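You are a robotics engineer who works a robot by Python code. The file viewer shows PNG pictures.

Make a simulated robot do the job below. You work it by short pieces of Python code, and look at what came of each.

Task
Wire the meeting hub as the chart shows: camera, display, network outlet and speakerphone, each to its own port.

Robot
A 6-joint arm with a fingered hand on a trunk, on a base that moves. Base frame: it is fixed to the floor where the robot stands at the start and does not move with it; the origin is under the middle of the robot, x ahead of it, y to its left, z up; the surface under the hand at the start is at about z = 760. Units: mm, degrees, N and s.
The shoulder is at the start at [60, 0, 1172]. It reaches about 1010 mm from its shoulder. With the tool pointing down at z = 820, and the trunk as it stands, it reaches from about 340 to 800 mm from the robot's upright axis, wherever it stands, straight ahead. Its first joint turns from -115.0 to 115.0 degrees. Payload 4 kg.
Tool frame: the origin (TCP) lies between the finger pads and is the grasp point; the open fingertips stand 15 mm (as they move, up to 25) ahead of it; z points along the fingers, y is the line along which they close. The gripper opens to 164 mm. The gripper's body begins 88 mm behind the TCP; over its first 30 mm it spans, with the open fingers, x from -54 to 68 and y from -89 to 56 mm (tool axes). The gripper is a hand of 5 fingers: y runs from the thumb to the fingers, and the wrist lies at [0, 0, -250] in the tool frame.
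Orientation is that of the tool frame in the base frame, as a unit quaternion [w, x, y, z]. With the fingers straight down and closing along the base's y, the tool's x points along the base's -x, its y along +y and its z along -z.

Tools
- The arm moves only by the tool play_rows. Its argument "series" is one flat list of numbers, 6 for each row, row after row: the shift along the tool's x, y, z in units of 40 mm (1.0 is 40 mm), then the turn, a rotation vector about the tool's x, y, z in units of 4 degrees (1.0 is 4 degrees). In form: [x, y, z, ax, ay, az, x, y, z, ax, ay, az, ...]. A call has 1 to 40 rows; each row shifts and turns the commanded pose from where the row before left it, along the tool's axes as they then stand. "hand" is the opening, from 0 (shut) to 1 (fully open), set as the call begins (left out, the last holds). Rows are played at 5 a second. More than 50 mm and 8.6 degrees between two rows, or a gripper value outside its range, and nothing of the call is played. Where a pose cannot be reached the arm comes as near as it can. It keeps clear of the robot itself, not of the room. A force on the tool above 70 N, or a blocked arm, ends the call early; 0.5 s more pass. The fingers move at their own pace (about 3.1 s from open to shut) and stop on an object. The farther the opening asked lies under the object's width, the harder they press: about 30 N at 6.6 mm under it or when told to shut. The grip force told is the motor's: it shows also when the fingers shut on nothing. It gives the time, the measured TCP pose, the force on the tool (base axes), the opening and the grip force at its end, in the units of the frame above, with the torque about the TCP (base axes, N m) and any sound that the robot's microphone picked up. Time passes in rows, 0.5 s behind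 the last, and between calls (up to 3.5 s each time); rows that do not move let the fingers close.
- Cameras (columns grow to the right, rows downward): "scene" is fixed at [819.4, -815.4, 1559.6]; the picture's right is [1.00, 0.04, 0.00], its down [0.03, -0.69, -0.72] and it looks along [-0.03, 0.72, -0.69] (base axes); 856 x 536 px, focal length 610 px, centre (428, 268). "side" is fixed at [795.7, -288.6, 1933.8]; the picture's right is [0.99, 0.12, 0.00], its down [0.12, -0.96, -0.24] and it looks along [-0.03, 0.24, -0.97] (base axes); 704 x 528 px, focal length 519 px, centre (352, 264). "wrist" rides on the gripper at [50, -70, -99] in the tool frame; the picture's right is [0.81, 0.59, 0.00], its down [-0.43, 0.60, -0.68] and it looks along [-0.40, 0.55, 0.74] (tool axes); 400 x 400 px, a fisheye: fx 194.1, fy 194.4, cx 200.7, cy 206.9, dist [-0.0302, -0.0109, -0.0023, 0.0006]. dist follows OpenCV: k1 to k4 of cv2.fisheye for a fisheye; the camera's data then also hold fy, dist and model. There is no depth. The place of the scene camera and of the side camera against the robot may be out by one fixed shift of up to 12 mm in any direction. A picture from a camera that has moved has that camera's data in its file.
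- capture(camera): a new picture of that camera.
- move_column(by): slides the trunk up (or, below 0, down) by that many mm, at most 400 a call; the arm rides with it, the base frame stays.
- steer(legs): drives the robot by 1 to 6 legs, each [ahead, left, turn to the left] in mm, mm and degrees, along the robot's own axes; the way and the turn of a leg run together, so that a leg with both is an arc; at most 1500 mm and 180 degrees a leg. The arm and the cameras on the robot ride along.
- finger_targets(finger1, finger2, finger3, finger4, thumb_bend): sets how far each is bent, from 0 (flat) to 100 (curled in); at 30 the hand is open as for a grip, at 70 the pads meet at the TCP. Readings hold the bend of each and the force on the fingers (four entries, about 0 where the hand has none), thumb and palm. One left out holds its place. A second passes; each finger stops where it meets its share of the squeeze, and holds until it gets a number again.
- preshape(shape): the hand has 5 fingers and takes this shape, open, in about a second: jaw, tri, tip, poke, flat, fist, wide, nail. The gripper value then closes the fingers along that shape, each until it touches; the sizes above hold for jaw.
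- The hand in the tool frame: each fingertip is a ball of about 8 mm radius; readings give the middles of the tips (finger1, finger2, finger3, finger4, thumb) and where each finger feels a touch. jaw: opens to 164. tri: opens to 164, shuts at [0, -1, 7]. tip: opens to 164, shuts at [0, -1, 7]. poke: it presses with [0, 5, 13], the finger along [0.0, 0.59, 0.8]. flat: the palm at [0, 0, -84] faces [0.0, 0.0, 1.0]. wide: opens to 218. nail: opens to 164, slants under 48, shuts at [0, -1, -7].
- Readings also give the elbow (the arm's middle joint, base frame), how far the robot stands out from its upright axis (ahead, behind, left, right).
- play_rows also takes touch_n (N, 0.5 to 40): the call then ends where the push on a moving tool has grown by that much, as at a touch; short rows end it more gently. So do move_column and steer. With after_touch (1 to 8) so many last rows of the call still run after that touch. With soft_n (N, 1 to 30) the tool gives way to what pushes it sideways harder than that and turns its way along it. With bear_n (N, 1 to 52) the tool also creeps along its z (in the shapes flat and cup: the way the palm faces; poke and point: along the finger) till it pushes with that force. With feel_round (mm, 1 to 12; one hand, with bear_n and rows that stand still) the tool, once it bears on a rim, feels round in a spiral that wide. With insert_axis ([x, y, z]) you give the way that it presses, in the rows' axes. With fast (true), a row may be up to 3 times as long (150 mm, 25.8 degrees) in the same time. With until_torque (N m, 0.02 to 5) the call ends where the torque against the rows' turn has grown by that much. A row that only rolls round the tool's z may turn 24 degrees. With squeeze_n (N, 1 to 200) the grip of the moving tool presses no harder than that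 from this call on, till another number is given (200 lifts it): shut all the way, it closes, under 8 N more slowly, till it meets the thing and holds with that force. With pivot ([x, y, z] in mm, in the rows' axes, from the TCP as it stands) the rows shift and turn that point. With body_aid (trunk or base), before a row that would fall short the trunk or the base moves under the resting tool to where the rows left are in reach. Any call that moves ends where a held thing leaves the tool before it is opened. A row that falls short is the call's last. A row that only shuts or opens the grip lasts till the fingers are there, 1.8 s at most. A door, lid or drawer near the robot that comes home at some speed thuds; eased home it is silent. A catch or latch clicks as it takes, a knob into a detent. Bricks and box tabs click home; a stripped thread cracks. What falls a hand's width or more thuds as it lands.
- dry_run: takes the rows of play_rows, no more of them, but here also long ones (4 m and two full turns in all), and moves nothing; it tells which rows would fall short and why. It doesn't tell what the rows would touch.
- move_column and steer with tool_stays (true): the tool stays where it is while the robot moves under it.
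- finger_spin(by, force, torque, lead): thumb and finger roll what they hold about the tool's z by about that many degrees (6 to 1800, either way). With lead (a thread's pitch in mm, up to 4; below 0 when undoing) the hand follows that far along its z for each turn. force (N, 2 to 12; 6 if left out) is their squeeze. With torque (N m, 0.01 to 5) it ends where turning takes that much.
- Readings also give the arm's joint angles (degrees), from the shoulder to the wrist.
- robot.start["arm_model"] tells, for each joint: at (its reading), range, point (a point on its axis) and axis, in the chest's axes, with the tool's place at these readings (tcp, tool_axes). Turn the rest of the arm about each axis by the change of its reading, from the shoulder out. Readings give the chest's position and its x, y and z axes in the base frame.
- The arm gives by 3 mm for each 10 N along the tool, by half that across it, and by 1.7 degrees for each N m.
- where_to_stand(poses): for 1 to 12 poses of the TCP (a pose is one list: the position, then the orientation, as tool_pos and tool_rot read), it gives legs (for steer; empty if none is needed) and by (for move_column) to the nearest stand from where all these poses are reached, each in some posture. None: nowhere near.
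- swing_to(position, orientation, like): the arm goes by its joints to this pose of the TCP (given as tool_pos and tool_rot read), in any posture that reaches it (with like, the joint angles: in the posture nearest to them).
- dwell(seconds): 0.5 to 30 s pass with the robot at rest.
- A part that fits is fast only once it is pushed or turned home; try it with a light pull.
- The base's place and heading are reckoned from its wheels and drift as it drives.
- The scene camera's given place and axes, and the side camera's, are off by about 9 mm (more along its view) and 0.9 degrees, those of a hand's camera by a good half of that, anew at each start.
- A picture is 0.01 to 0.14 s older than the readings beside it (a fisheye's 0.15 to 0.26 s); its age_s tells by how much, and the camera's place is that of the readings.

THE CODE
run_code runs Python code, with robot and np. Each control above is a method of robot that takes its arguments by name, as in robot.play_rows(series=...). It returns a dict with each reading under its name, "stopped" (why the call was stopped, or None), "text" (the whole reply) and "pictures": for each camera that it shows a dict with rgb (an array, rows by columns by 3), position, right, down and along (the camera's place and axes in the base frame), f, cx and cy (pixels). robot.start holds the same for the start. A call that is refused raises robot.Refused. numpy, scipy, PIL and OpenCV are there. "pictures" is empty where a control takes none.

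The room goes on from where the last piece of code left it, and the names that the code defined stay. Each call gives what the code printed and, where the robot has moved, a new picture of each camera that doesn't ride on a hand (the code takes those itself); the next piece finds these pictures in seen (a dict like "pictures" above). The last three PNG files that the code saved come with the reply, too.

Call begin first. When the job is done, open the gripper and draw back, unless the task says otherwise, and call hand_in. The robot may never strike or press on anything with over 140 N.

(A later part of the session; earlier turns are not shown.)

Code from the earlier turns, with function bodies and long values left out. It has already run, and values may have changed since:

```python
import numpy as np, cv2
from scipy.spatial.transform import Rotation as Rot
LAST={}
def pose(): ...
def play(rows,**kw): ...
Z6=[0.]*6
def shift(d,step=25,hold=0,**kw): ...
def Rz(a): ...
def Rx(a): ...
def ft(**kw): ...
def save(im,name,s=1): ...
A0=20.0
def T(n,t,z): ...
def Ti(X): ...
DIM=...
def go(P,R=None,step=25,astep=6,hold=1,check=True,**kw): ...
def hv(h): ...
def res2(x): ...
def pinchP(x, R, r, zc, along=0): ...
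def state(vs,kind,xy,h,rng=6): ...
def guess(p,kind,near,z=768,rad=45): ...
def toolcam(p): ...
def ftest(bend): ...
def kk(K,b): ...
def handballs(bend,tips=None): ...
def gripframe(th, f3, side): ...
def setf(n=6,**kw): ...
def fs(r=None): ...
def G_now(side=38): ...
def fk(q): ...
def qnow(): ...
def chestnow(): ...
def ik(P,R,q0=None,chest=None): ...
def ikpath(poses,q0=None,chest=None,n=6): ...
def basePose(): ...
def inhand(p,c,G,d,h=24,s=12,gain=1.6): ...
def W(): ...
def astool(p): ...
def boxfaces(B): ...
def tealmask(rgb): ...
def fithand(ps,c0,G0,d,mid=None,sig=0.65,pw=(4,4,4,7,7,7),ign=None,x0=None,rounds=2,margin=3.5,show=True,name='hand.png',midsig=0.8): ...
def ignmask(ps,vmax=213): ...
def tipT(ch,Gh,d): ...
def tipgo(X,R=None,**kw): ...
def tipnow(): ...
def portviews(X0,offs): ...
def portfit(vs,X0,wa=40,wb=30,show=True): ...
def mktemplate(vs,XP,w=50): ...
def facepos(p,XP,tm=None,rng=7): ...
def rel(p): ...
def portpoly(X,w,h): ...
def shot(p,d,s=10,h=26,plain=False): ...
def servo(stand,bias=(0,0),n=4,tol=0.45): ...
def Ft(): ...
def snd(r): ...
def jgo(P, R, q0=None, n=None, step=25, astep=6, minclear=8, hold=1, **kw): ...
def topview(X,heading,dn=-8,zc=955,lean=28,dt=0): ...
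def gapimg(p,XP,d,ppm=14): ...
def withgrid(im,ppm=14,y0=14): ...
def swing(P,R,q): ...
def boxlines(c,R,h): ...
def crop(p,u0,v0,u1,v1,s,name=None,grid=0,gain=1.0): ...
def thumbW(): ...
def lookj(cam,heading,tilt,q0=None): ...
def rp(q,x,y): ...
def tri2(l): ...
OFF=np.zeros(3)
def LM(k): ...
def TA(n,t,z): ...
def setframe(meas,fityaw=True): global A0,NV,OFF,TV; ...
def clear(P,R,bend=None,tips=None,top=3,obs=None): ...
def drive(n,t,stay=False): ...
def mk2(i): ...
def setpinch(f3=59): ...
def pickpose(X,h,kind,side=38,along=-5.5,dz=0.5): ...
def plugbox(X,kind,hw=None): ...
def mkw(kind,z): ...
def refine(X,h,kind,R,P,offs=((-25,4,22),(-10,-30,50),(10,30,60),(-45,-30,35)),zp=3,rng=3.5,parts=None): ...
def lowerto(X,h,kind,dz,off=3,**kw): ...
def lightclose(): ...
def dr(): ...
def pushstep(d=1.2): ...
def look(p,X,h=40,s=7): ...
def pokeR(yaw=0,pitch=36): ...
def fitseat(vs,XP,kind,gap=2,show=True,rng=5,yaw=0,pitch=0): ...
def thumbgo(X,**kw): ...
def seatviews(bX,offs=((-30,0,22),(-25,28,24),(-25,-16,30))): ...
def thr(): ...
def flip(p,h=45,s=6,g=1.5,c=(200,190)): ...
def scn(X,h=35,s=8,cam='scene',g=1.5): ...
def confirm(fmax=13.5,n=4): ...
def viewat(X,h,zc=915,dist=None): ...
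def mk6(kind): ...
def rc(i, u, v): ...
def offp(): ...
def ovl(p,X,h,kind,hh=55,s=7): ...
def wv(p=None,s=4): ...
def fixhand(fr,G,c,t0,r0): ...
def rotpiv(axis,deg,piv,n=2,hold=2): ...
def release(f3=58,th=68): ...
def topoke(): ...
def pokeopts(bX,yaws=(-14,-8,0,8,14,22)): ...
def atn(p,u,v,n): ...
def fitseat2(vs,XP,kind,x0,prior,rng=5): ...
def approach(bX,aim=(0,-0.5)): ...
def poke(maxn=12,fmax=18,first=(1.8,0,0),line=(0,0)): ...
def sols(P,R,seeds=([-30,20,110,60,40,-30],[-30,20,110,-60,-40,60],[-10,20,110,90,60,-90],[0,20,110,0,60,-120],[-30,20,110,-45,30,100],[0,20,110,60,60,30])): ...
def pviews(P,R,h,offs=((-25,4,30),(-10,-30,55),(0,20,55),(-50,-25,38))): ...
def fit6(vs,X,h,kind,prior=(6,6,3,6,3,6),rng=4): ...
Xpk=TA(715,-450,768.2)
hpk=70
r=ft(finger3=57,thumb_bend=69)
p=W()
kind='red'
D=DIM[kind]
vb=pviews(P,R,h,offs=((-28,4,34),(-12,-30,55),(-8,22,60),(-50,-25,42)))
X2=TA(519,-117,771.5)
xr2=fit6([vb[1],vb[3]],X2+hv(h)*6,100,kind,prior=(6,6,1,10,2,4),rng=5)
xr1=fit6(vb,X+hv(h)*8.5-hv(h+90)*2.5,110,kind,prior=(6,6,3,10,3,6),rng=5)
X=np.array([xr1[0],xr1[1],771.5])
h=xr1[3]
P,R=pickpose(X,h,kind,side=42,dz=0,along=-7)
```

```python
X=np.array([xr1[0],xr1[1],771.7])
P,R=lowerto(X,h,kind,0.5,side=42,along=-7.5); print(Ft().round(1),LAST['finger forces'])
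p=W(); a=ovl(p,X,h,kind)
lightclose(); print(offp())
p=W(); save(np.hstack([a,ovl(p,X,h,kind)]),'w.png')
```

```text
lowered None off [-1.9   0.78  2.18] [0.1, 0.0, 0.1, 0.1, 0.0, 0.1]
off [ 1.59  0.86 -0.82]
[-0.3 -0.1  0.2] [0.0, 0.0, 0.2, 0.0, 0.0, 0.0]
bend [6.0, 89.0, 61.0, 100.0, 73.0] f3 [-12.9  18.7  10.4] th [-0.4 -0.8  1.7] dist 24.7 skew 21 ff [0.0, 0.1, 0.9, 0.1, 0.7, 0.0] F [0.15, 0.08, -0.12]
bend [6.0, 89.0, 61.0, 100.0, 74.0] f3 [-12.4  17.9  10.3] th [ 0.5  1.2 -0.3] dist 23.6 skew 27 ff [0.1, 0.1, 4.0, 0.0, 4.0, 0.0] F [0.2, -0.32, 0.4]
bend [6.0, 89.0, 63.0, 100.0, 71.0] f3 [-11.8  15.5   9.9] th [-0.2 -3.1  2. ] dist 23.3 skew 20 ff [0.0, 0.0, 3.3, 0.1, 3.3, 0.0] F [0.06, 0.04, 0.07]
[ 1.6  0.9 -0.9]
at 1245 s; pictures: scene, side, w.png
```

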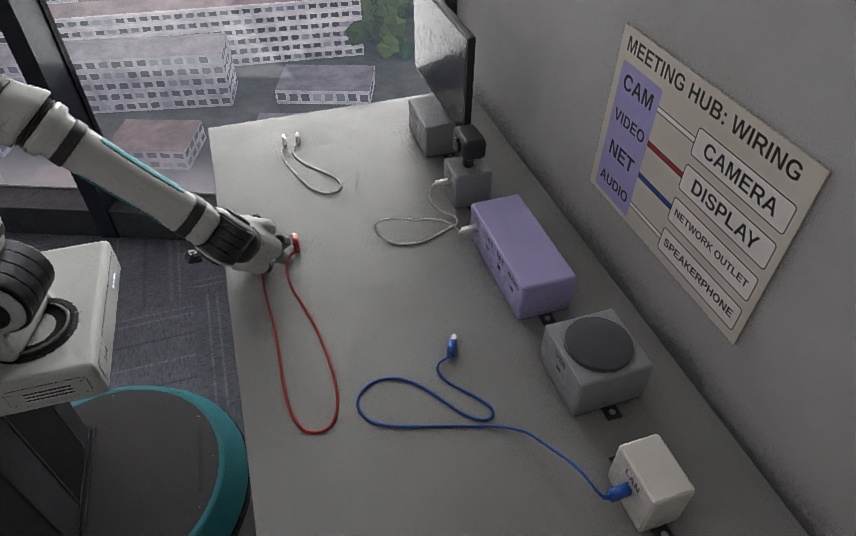

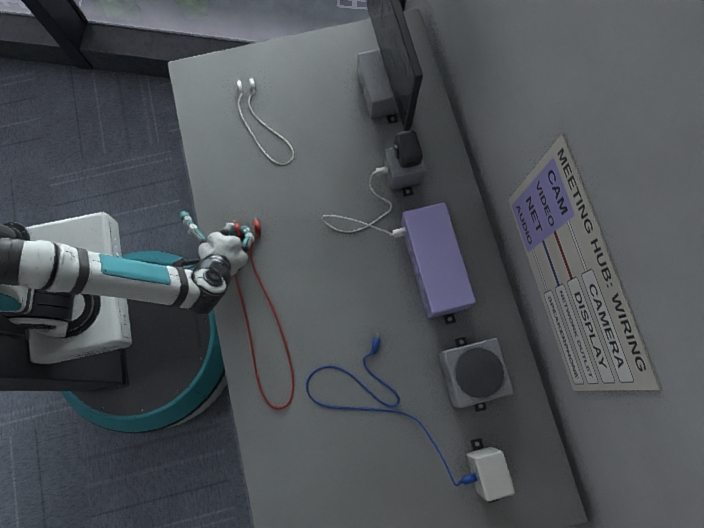

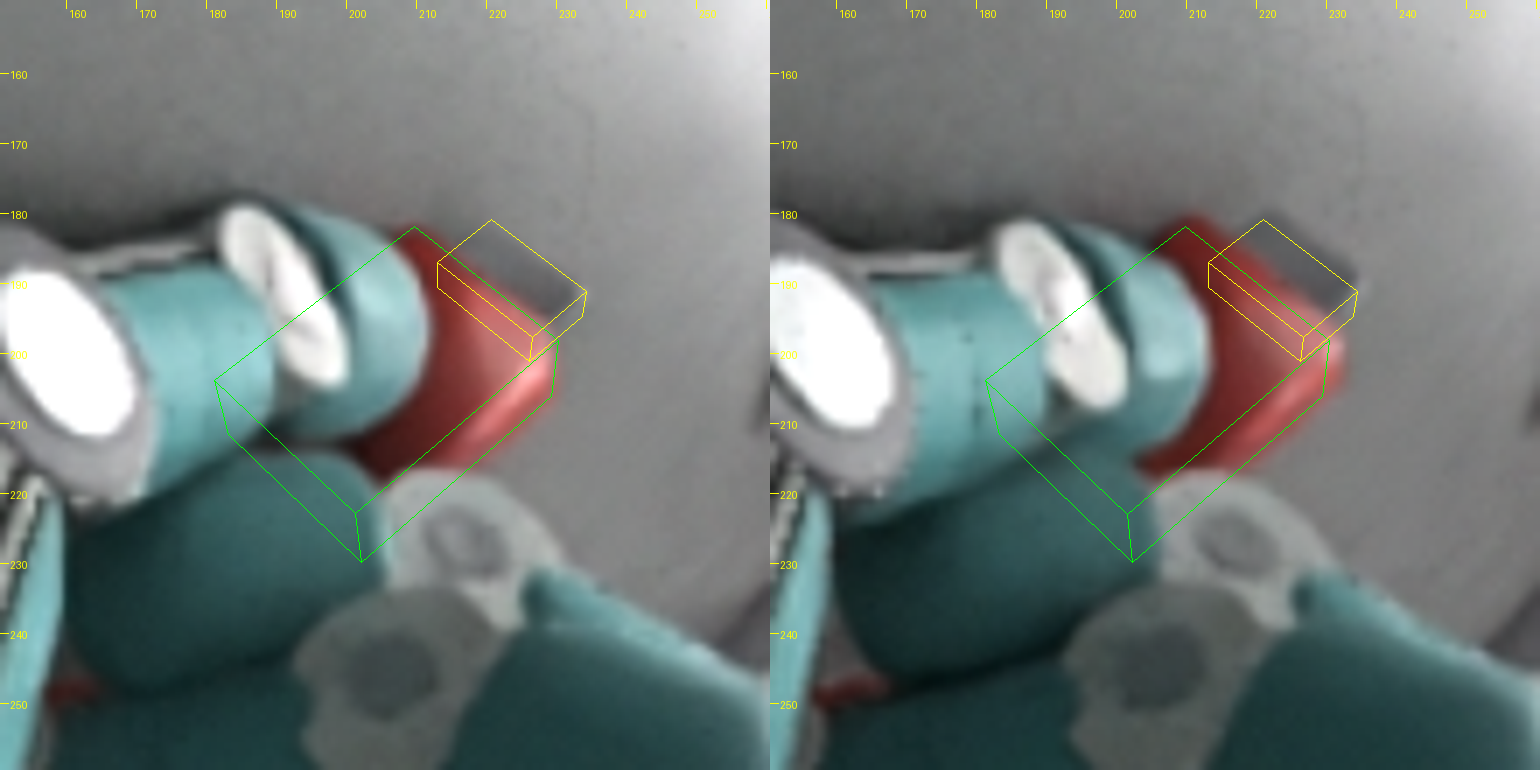

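```python
r=shift(np.array([0,0,6.]),step=1.5,hold=1); fs()
r=play([Z6],squeeze_n=30); r=ft(finger3=74,thumb_bend=73); fs(); play([Z6]*2); ims=[wv(s=5)]
r=ft(finger3=75,thumb_bend=73.5); fs(); play([Z6]*3); fs(); ims.append(wv(s=5))
save(np.hstack(ims),'w.png')
```

```text
bend [6.0, 89.0, 62.0, 100.0, 73.0] f3 [-11.2  17.5  10.3] th [0.  0.3 1.3] dist 22.4 skew 24 ff [0.0, 0.1, 4.4, 0.0, 4.6, 0.0] F [0.9, 0.8, 1.5]
bend [6.0, 90.0, 68.0, 100.0, 70.0] f3 [-3.9 10.3  5.7] th [  0.2 -10.7   6. ] dist 21.4 skew -1 ff [0.0, 0.0, 10.0, 0.0, 10.1, 0.0] F [0.09, 0.34, 0.65]
bend [6.0, 90.0, 69.0, 100.0, 73.0] f3 [-4.7  9.8  6.5] th [-0.1 -9.   9. ] dist 19.5 skew -7 ff [0.0, 0.0, 11.4, 0.0, 10.9, 0.1] F [0.16, -0.39, 1.67]
bend [6.0, 90.0, 69.0, 100.0, 72.0] f3 [-4.7  9.8  6.5] th [ -0.2 -10.5   8.1] dist 20.9 skew -4 ff [0.0, 0.0, 11.7, 0.1, 11.4, 0.0] F [0.3, -0.19, 0.7]
at 1251 s; pictures: scene, side, w.png
```

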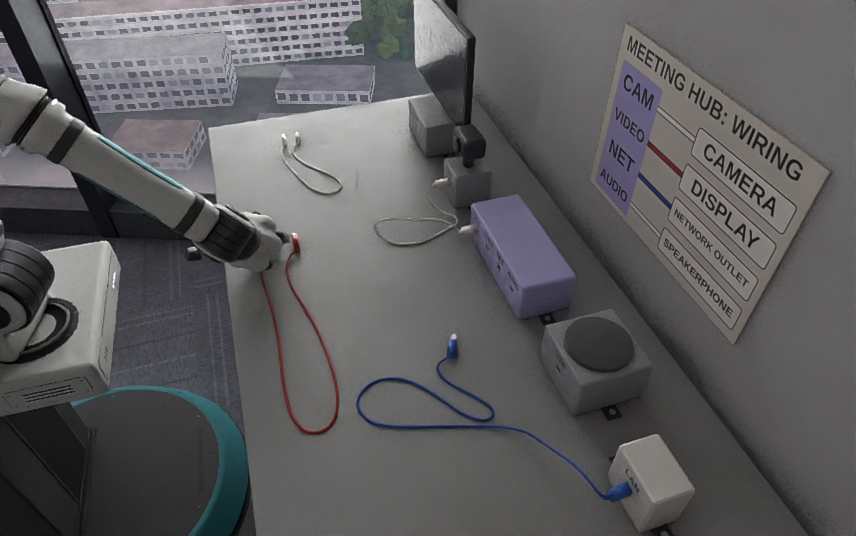

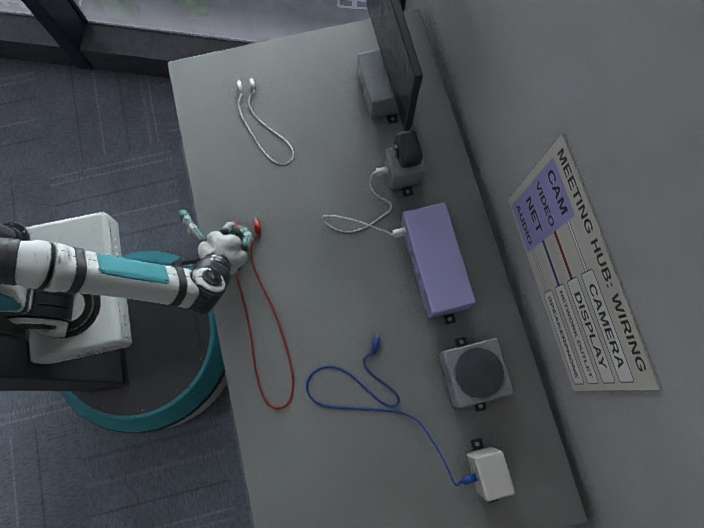

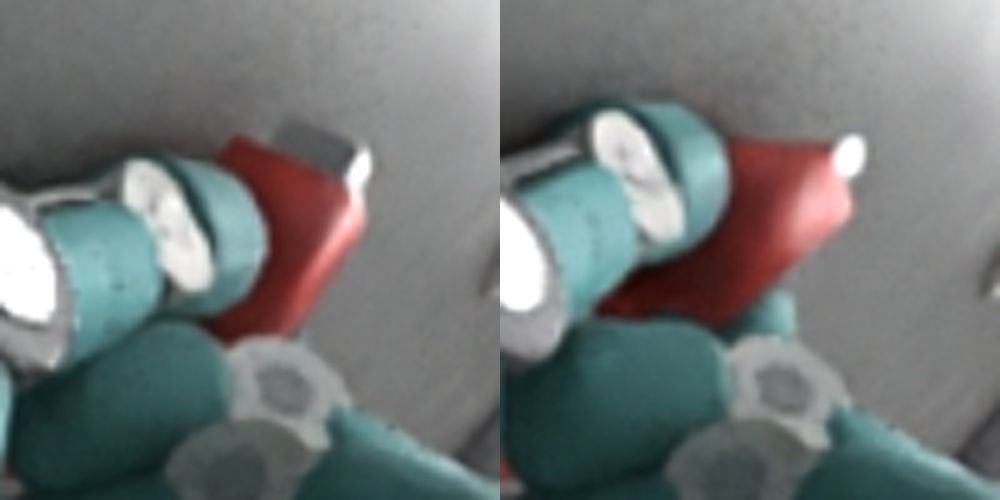

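```python
r=shift(np.array([0,0,12.]),step=3,hold=1); fs()
r=ft(finger3=75,thumb_bend=74.3); fs(); play([Z6]*4); fs(); ims=[wv(s=5)]
play([Z6]*6); fs(); ims.append(wv(s=5))
save(np.hstack(ims),'w.png')
```

```text
bend [6.0, 90.0, 69.0, 100.0, 72.0] f3 [-4.7  9.8  6.5] th [ -0.2 -10.5   8.1] dist 20.9 skew -4 ff [0.0, 0.0, 11.2, 0.0, 11.3, 0.0] F [-0.2, 0.5, 0.5]
bend [6.0, 90.0, 65.0, 100.0, 76.0] f3 [-4.9 17.2  7.9] th [ 0.  -3.1  4.6] dist 21.1 skew 9 ff [0.0, 0.1, 13.9, 0.0, 13.9, 0.0] F [0.38, -0.12, -0.24]
bend [6.0, 90.0, 64.0, 100.0, 77.0] f3 [-5.  17.8  8.7] th [-0.2 -1.8  4.2] dist 20.7 skew 13 ff [0.0, 0.0, 13.4, 0.1, 13.5, 0.1] F [-0.06, -0.01, -0.43]
bend [6.0, 90.0, 64.0, 100.0, 77.0] f3 [-5.  17.8  8.7] th [-0.2 -1.8  4.2] dist 20.7 skew 13 ff [0.1, 0.1, 13.6, 0.0, 13.5, 0.1] F [0.02, -0.16, -0.01]
at 1256 s; pictures: scene, side, w.png
```

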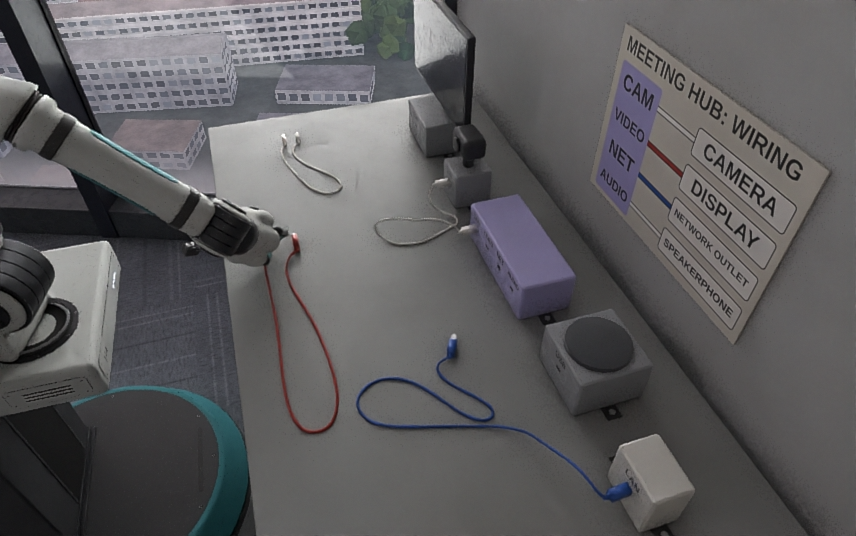

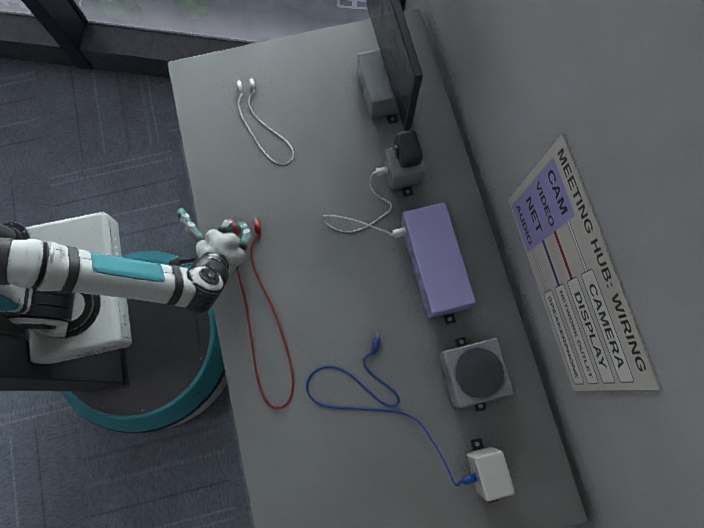

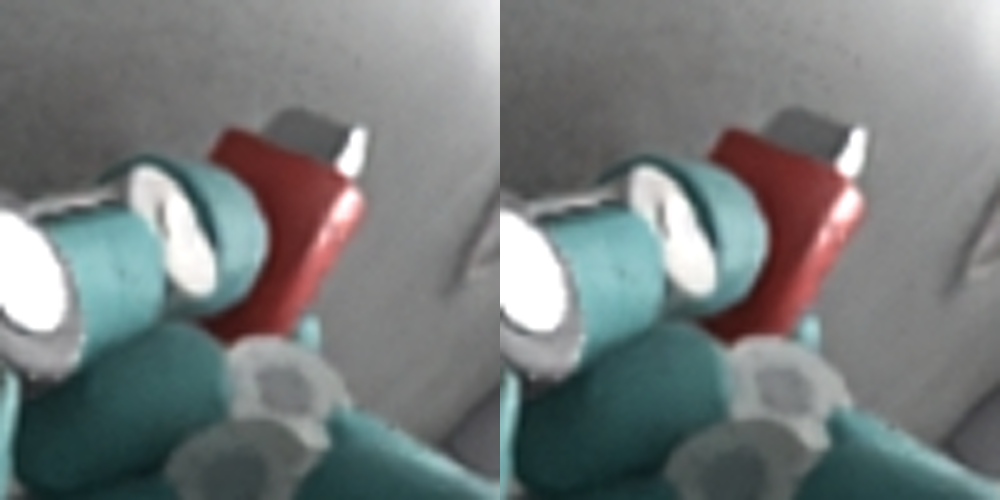

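```python
shift(np.array([0,0,70.]),step=12,hold=0)
c,G=G_now(side=45)
grp=[]
for P,R in [(TA(540,-200,880),Rz(85)@Rx(-80)@G.T),(TA(620,-260,880),Rz(50)@Rx(-55)@G.T),(TA(690,-290,880),Rz(30)@Rx(-30)@G.T),(TA(740,-300,890),Rz(A0)@G.T)]:
    r=jgo(P,R,step=18,astep=5,hold=4); fs(); grp.append(W()); print(qnow().round())
save(np.hstack([wv(p,4) for p in grp]),'w.png')
```

```text
bend [6.0, 90.0, 64.0, 100.0, 77.0] f3 [-5.  17.8  8.7] th [-0.2 -1.8  4.2] dist 20.7 skew 13 ff [0.0, 0.0, 13.5, 0.0, 13.6, 0.0] F [-0.05, -0.31, -0.42]
[ 21.   0. 119.  51.  62. -27.]
bend [6.0, 90.0, 64.0, 100.0, 77.0] f3 [-5.  17.8  8.7] th [-0.2 -1.8  4.2] dist 20.7 skew 13 ff [0.0, 0.1, 13.4, 0.0, 13.5, 0.0] F [0.05, -0.35, -0.13]
[ 23.  11. 108.  54.  58.  13.]
bend [6.0, 90.0, 64.0, 100.0, 77.0] f3 [-5.  17.8  8.7] th [ 0.3 -1.8  3.3] dist 21.0 skew 15 ff [0.0, 0.1, 13.6, 0.0, 13.5, 0.0] F [-0.06, -0.23, -0.46]
[26. 22. 98. 68. 60. 32.]
bend [6.0, 90.0, 64.0, 100.0, 77.0] f3 [-5.  17.8  8.7] th [-0.3 -1.   3.1] dist 20.2 skew 16 ff [0.0, 0.0, 13.7, 0.0, 13.5, 0.0] F [0.0, 0.22, -0.13]
[28. 34. 91. 88. 71. 43.]
at 1271 s; pictures: scene, side, w.png
```

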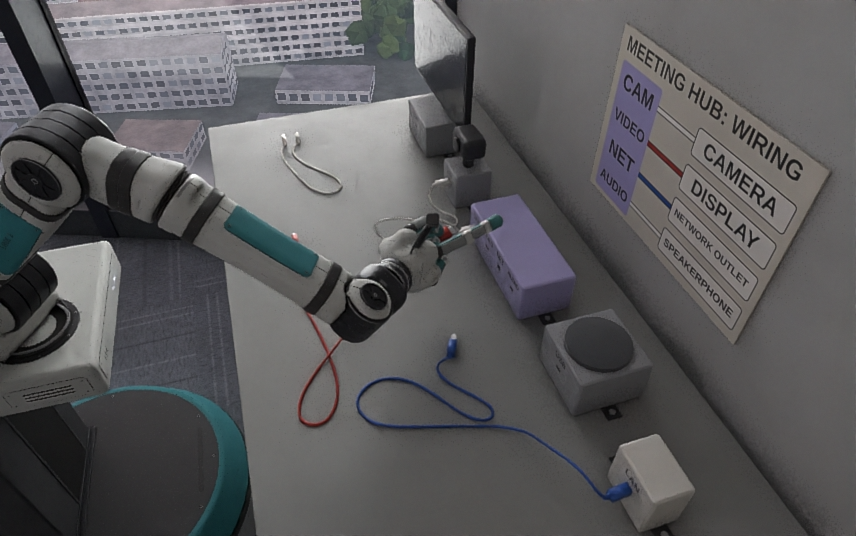

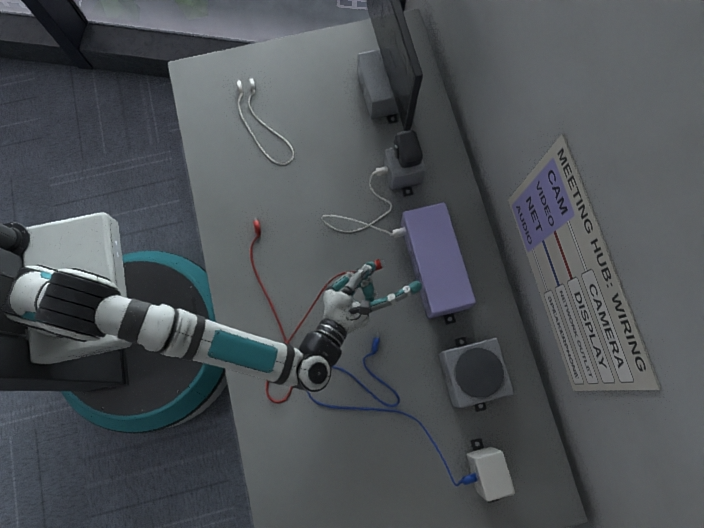

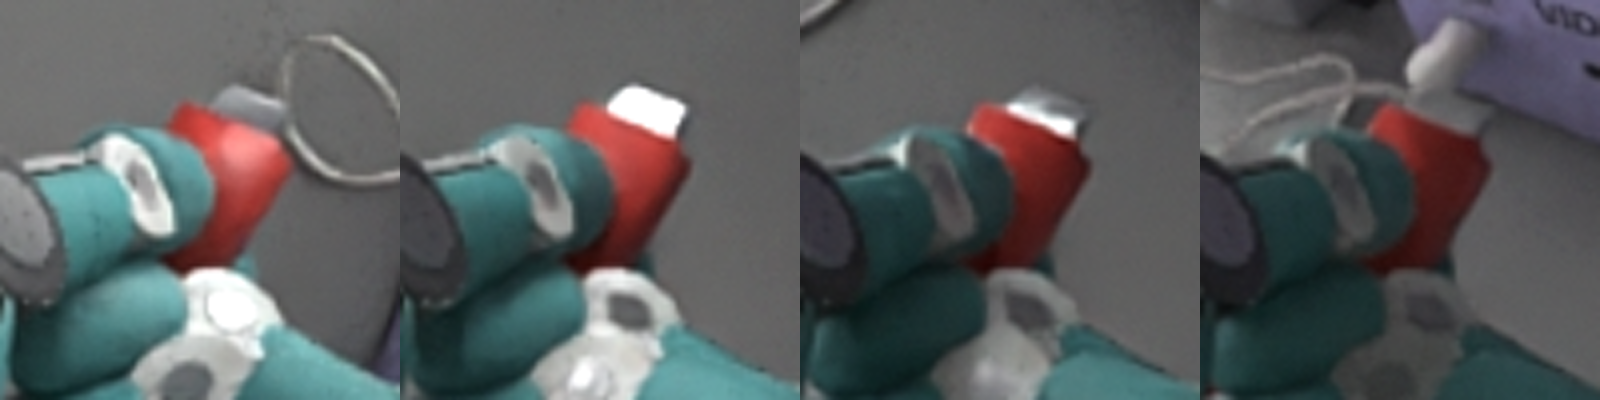

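```python
c,G=G_now(side=45); ign=ignmask(grp[1:])
ch,Gh,xh=fithand(grp[1:3],c+G[:,0]*6+G[:,1]*1.0,G,D,mid=c,ign=ign,show=False); print(G.T@(ch-c),np.degrees(Rot.from_matrix(G.T@Gh).as_rotvec()))
tp=tipT(ch,Gh,D); Ri=Rz(A0)@Gh.T
def hubframes(t0=-270):
    g3=[]
    for o,rx in [((25,0,92),0),((30,-5,97),-15)]:
        R=Rz(A0)@Rx(rx)@Gh.T
        P=TA(853,t0,805)+T(*o)-R@tp; cl=clear(P,R); assert cl[0][2]>8,cl
        go(P,R,step=15,astep=4,hold=4); g3.append(W()); g3.append(W())
    fs(); return g3
g3=hubframes()
c,G=G_now(side=45)
for fr in (g3,[grp[1],grp[2],g3[0],g3[2]]):
    c3,G3,x3=fithand(fr,ch,Gh,D,mid=c,ign=ign); print(G.T@(c3-c),np.degrees(Rot.from_matrix(G.T@G3).as_rotvec()))
```

```text
x [ 0.74  1.59  0.17  5.98 -2.65  3.21] sd [0.16 0.2  0.34 0.35 0.29 0.17] cost 1418.3 1073
[6.74 2.59 0.17] [ 5.98 -2.65  3.21]
bend [6.0, 90.0, 64.0, 100.0, 77.0] f3 [-6.  18.8  8.2] th [-0.3 -1.   3.1] dist 21.2 skew 14 ff [0.1, 0.1, 13.6, 0.0, 13.5, 0.0] F [-0.09, 0.02, 0.17]
x [-0.41 -0.7   0.82 -7.38 -1.4  -1.41] sd [0.16 0.17 0.38 0.54 0.49 0.25] cost 245.9 1076
[6.77 1.87 1.76] [-1.17 -7.13  2.04]
x [-0.04 -0.18 -0.03 -2.04 -0.84 -0.38] sd [0.15 0.16 0.37 0.4  0.33 0.18] cost 878.0 1075
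[7.18 2.51 1.02] [ 4.11 -6.46  3.36]
at 1275 s; pictures: scene, side, hand.png
```

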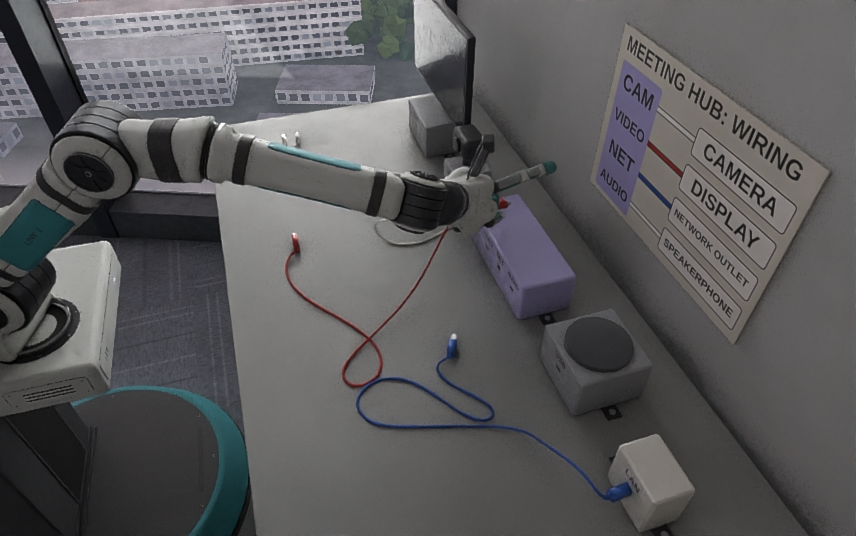

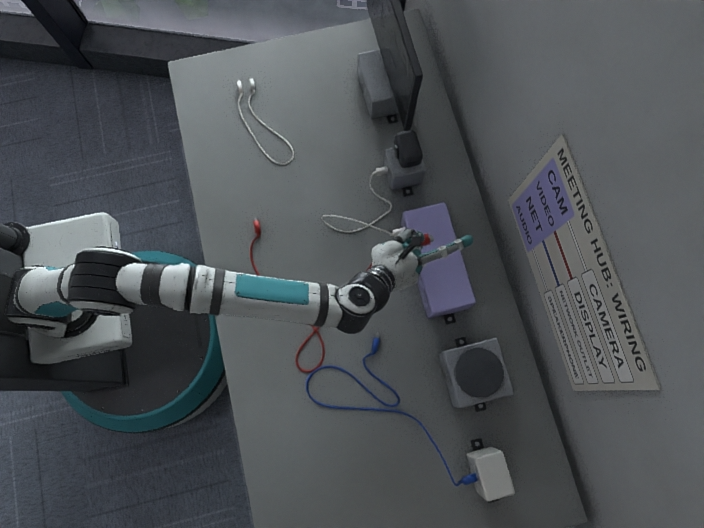

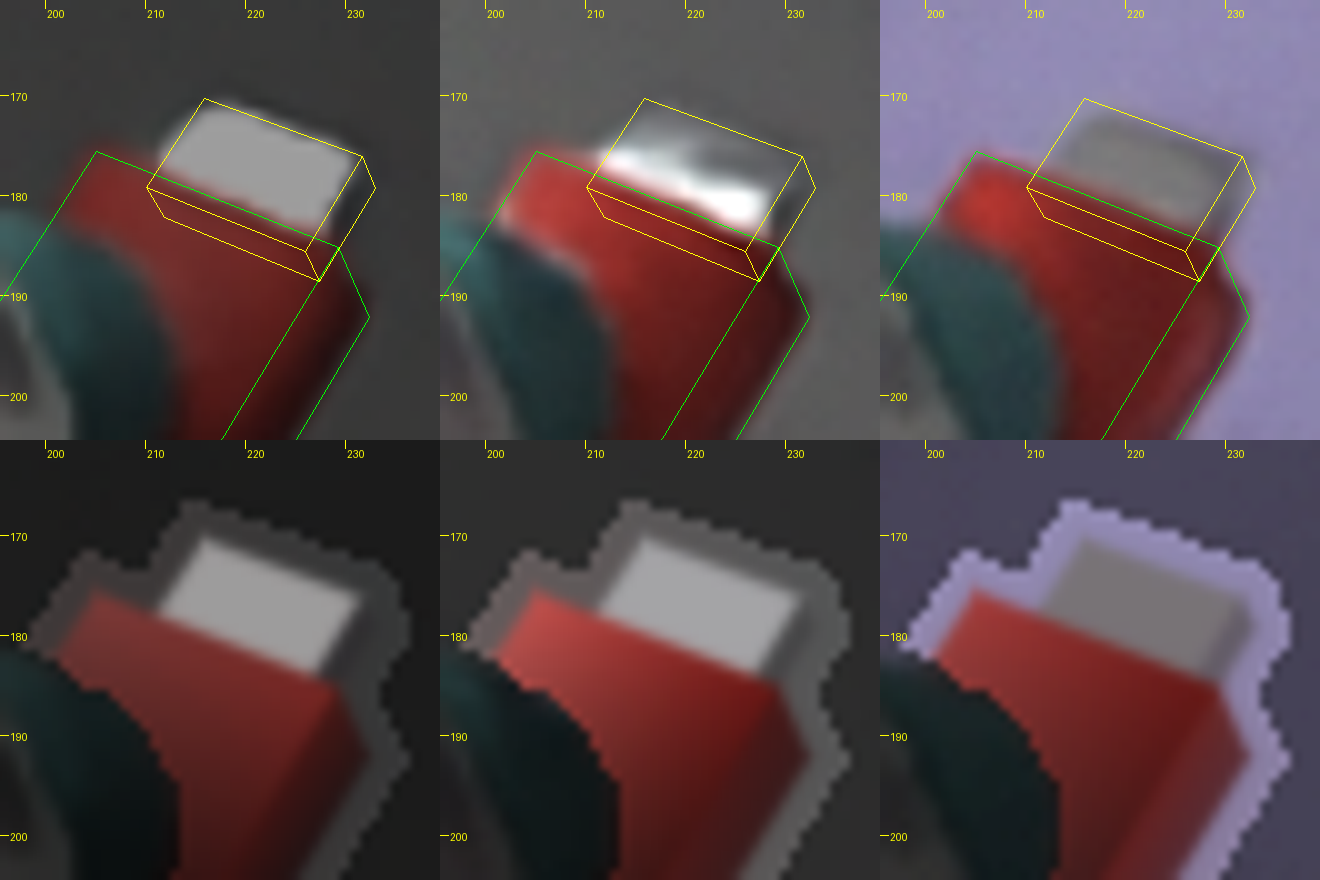

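```python
ch,Gh=fixhand([grp[1],g3[0],g3[2]],G,c,(7,2.2,0.9),(1.5,-5.5,2.7))
tp=tipT(ch,Gh,D); Ri=Rz(A0)@Gh.T; print((Rz(A0).T@Ri).round(2))
X0=LM('VIDEO')+T(-3,0,0); X0[2]=804.3
print(clear(X0+T(8,0,0)-Ri@tp,Ri,top=5),ik(X0-Ri@tp,Ri)[0].round())
offs=[(-50,10,45),(-50,28,14),(-65,0,10),(-35,-35,10),(-30,0,4)]
for o in offs: print(o,clear(X0+T(*o)-Ri@tp,Ri,top=2),ik(X0+T(*o)-Ri@tp,Ri)[0].round())
tipgo(X0+T(-60,0,95),Ri,step=15)
vs=portviews(X0,offs); fs()
XP=portfit(vs,X0,30,20); print(Ti(XP)-OFF)
```

```text
x [ 0.39  0.41  0.04  0.1  -0.17  0.35] sd [0.03 0.05 0.05 0.1  0.09 0.14] cost 509.8 1075
[7.37 2.63 0.98] [ 1.59 -5.67  3.05]
[[ 0.72 -0.08  0.69]
 [-0.66 -0.38  0.64]
 [ 0.22 -0.92 -0.33]]
[('table', 'f3prox', 9.0), ('table', 'f3mid', 9.0), ('hub', 'f5tip', 16.0), ('table', 'f3tip', 16.8), ('hub', 'f3tip', 18.1)] [21. 46. 78. 86. 60. 48.]
(-50, 10, 45) [('table', 'f3prox', 54.0), ('table', 'f3mid', 54.0)] [23. 35. 90. 86. 61. 47.]
(-50, 28, 14) [('table', 'f3prox', 23.0), ('table', 'f3mid', 23.0)] [21. 36. 92. 89. 60. 43.]
(-65, 0, 10) [('table', 'f3prox', 19.0), ('table', 'f3mid', 19.0)] [24. 37. 93. 87. 62. 42.]
(-35, -35, 10) [('table', 'f3prox', 19.0), ('table', 'f3mid', 19.0)] [26. 43. 82. 84. 64. 47.]
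(-30, 0, 4) [('table', 'f3prox', 13.0), ('table', 'f3mid', 13.0)] [23. 41. 85. 87. 61. 45.]
bend [6.0, 90.0, 64.0, 100.0, 78.0] f3 [-6.  18.8  8.2] th [-0.3 -1.   3.1] dist 21.2 skew 14 ff [0.1, 0.0, 13.5, 0.1, 13.4, 0.0] F [0.29, 0.21, -0.06]
port [ 845.69 -288.61  802.45] 5 [[-1.4, 0.2], [0.3, -0.2], [0.9, 0.2], [-0.1, -0.8], [0.6, 0.5]]
[ 849.1  -273.01  802.45]
at 1285 s; pictures: scene, side, hand.png, port.png
```

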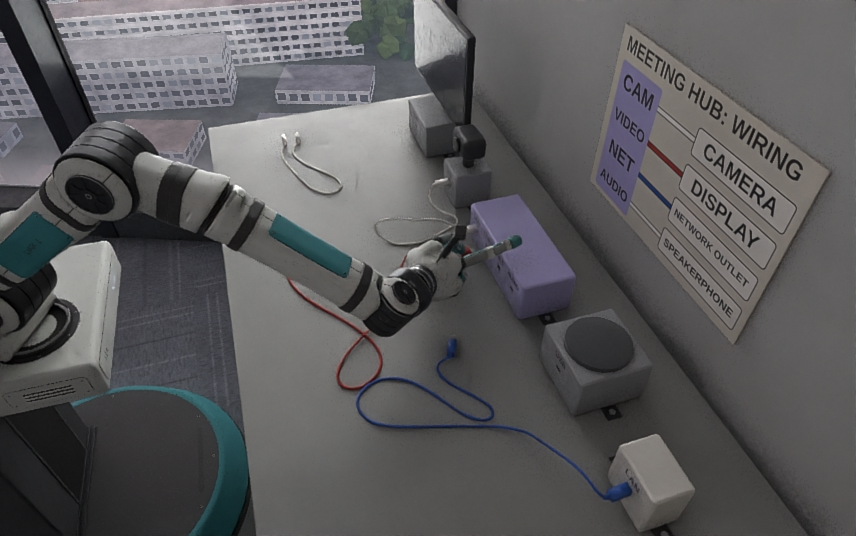

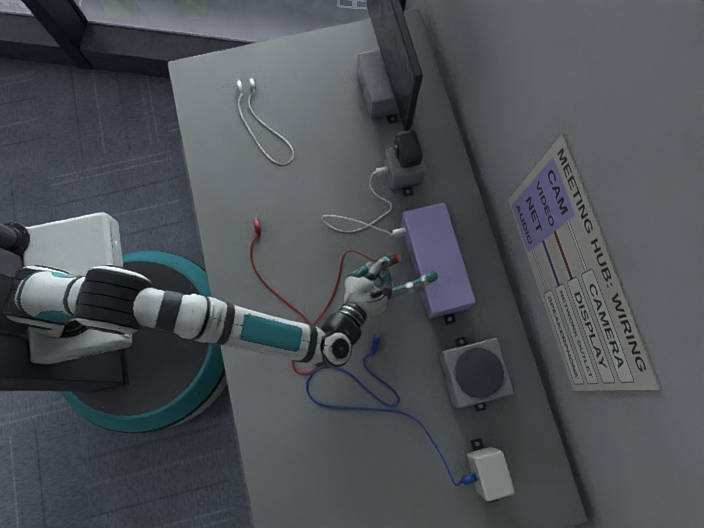

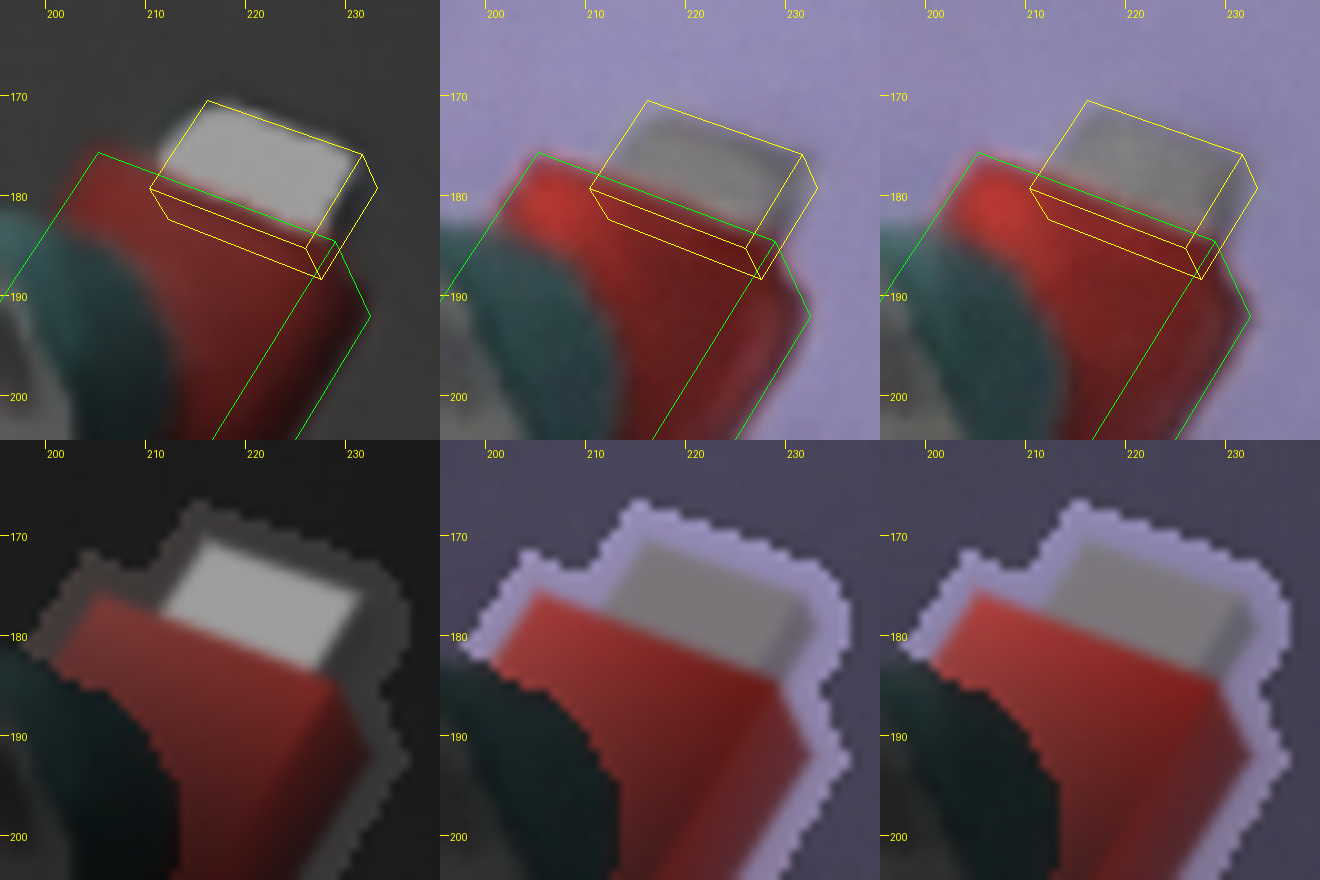

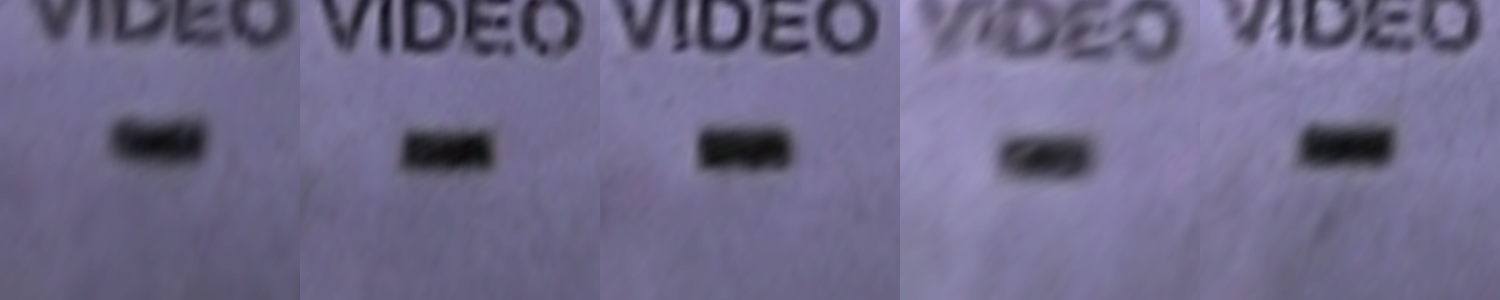

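```python
vs+=portviews(X0,[(-70,-25,25),(-40,15,30),(-22,0,3)])
XP=portfit(vs,X0,30,20); print(Ti(XP)-OFF)
XP=0.7*XP+0.3*TA(849.6,-275.2,804.2)
TM=mktemplate(vs,XP,44)
def servo(stand,bias=(0,0),n=4,tol=0.6,gain=0.55):
    for i in range(n):
        p=W(); e,sc_=rel(p); print('  rel',e,'%.2f'%sc_); e=e-np.array([-stand,bias[0],bias[1]])
        if max(abs(e[1]),abs(e[2]))<tol or i==n-1: break
        shift(-T(*(e*[0.4,gain,gain])),step=3,hold=3)
    return p
tipgo(XP+T(-12,0,0),step=6,hold=3,check=False)
p=servo(12,n=3); s0=shot(p,D); fs()
shift(T(7,0,0),step=2,hold=3)
p=servo(5,n=5); print(dr())
save(np.hstack([s0,shot(p,D),shot(p,D,plain=True)]),'s.png')
```

```text
port [ 845.37 -288.91  803.03] 8 [[-1.3, 0.2], [0.5, -0.2], [1.0, 0.1], [-0.2, -0.9], [0.6, 0.4], [-0.4, 0.8], [0.2, 0.1], [0.0, -0.7]]
[ 848.78 -273.32  803.03]
  rel [-11.14  -0.19   0.3 ] 0.91
bend [6.0, 90.0, 64.0, 100.0, 78.0] f3 [-6.  18.8  8.2] th [-0.3 -1.   3.1] dist 21.2 skew 14 ff [0.1, 0.1, 13.6, 0.0, 13.5, 0.0] F [0.01, -0.13, 0.23]
  rel [-3.52 -0.53  0.78] 0.81
  rel [-1.37  2.43 -3.68] 0.77
  rel [-4.64  0.58 -0.63] 0.80
  rel [-4.77 -1.16  0.09] 0.81
  rel [-5.34 -1.43  1.58] 0.81
[-5.  -1.3  2.3]
at 1296 s; pictures: scene, side, s.png
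```

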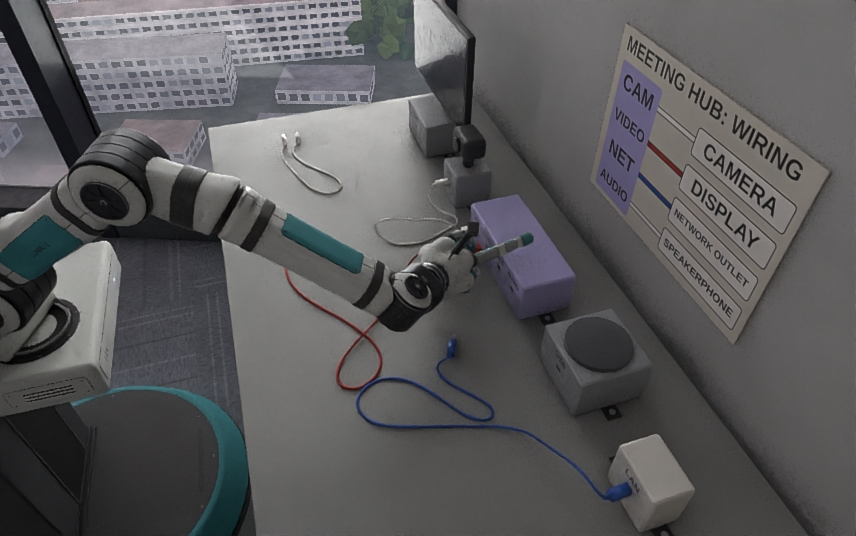

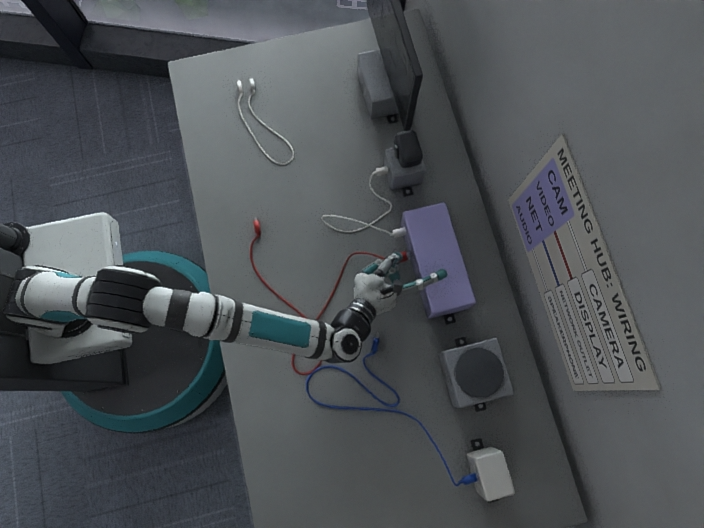

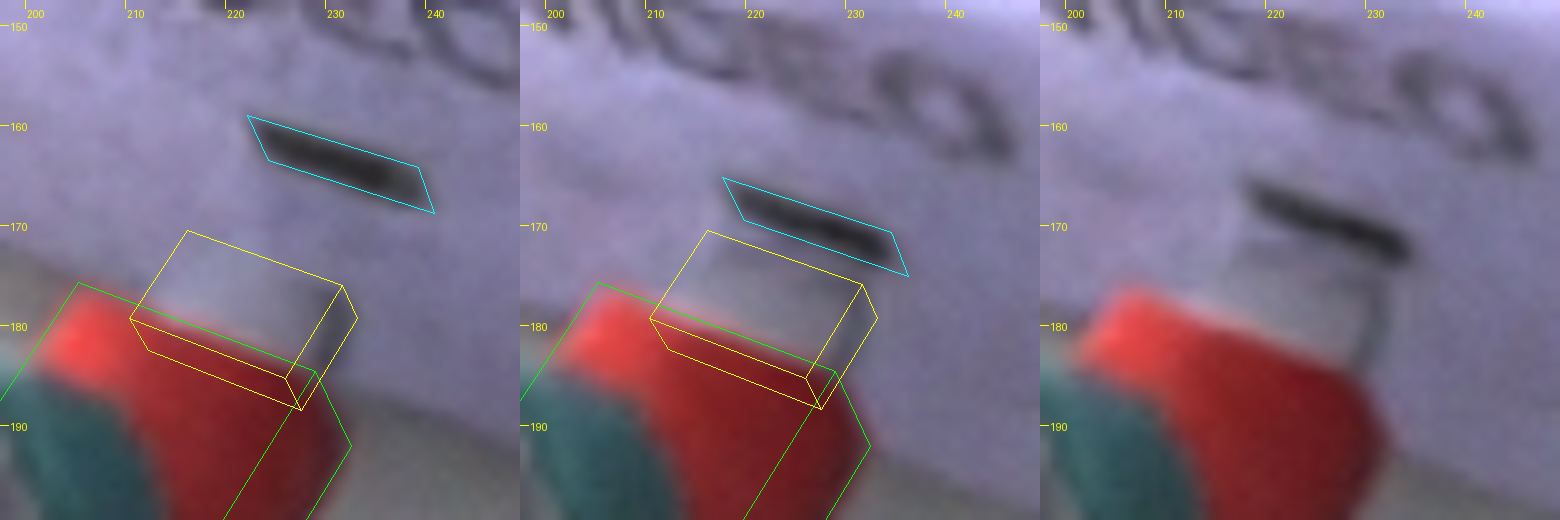

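```python
shift(T(1.0,1.1,-1.3),step=1,hold=3); p=W(); print(rel(p),dr()); s0=shot(p,D)
r=shift(T(10,0,0),step=.6,touch_n=2.0,hold=2); print(r['stopped'],snd(r)); r=play([Z6]*3)
p=W(); print(dr(),rel(p),Ft()); fs()
save(np.hstack([s0,shot(p,D),shot(p,D,plain=True)]),'s.png')
```

```text
(array([-4.87,  0.89, -0.09]), np.float32(0.8294697)) [-5.3  0.6  0.1]
stopped in row 13: the force on the tool changed by as much as was asked; the commanded pose now lies on the row's line, as far along as the tool got []
[-0.3 -0.1  0.7] (array([-0.22,  0.13,  1.58]), np.float32(0.7170883)) [-0.41 -0.26  0.82]
bend [6.0, 90.0, 64.0, 100.0, 78.0] f3 [-4.8 19.7  8.9] th [-0.2 -0.2  2.7] dist 21.3 skew 17 ff [0.1, 0.1, 13.8, 0.1, 14.3, 0.0] F [-0.28, -0.39, 0.82]
at 1301 s; pictures: scene, side, s.png
```

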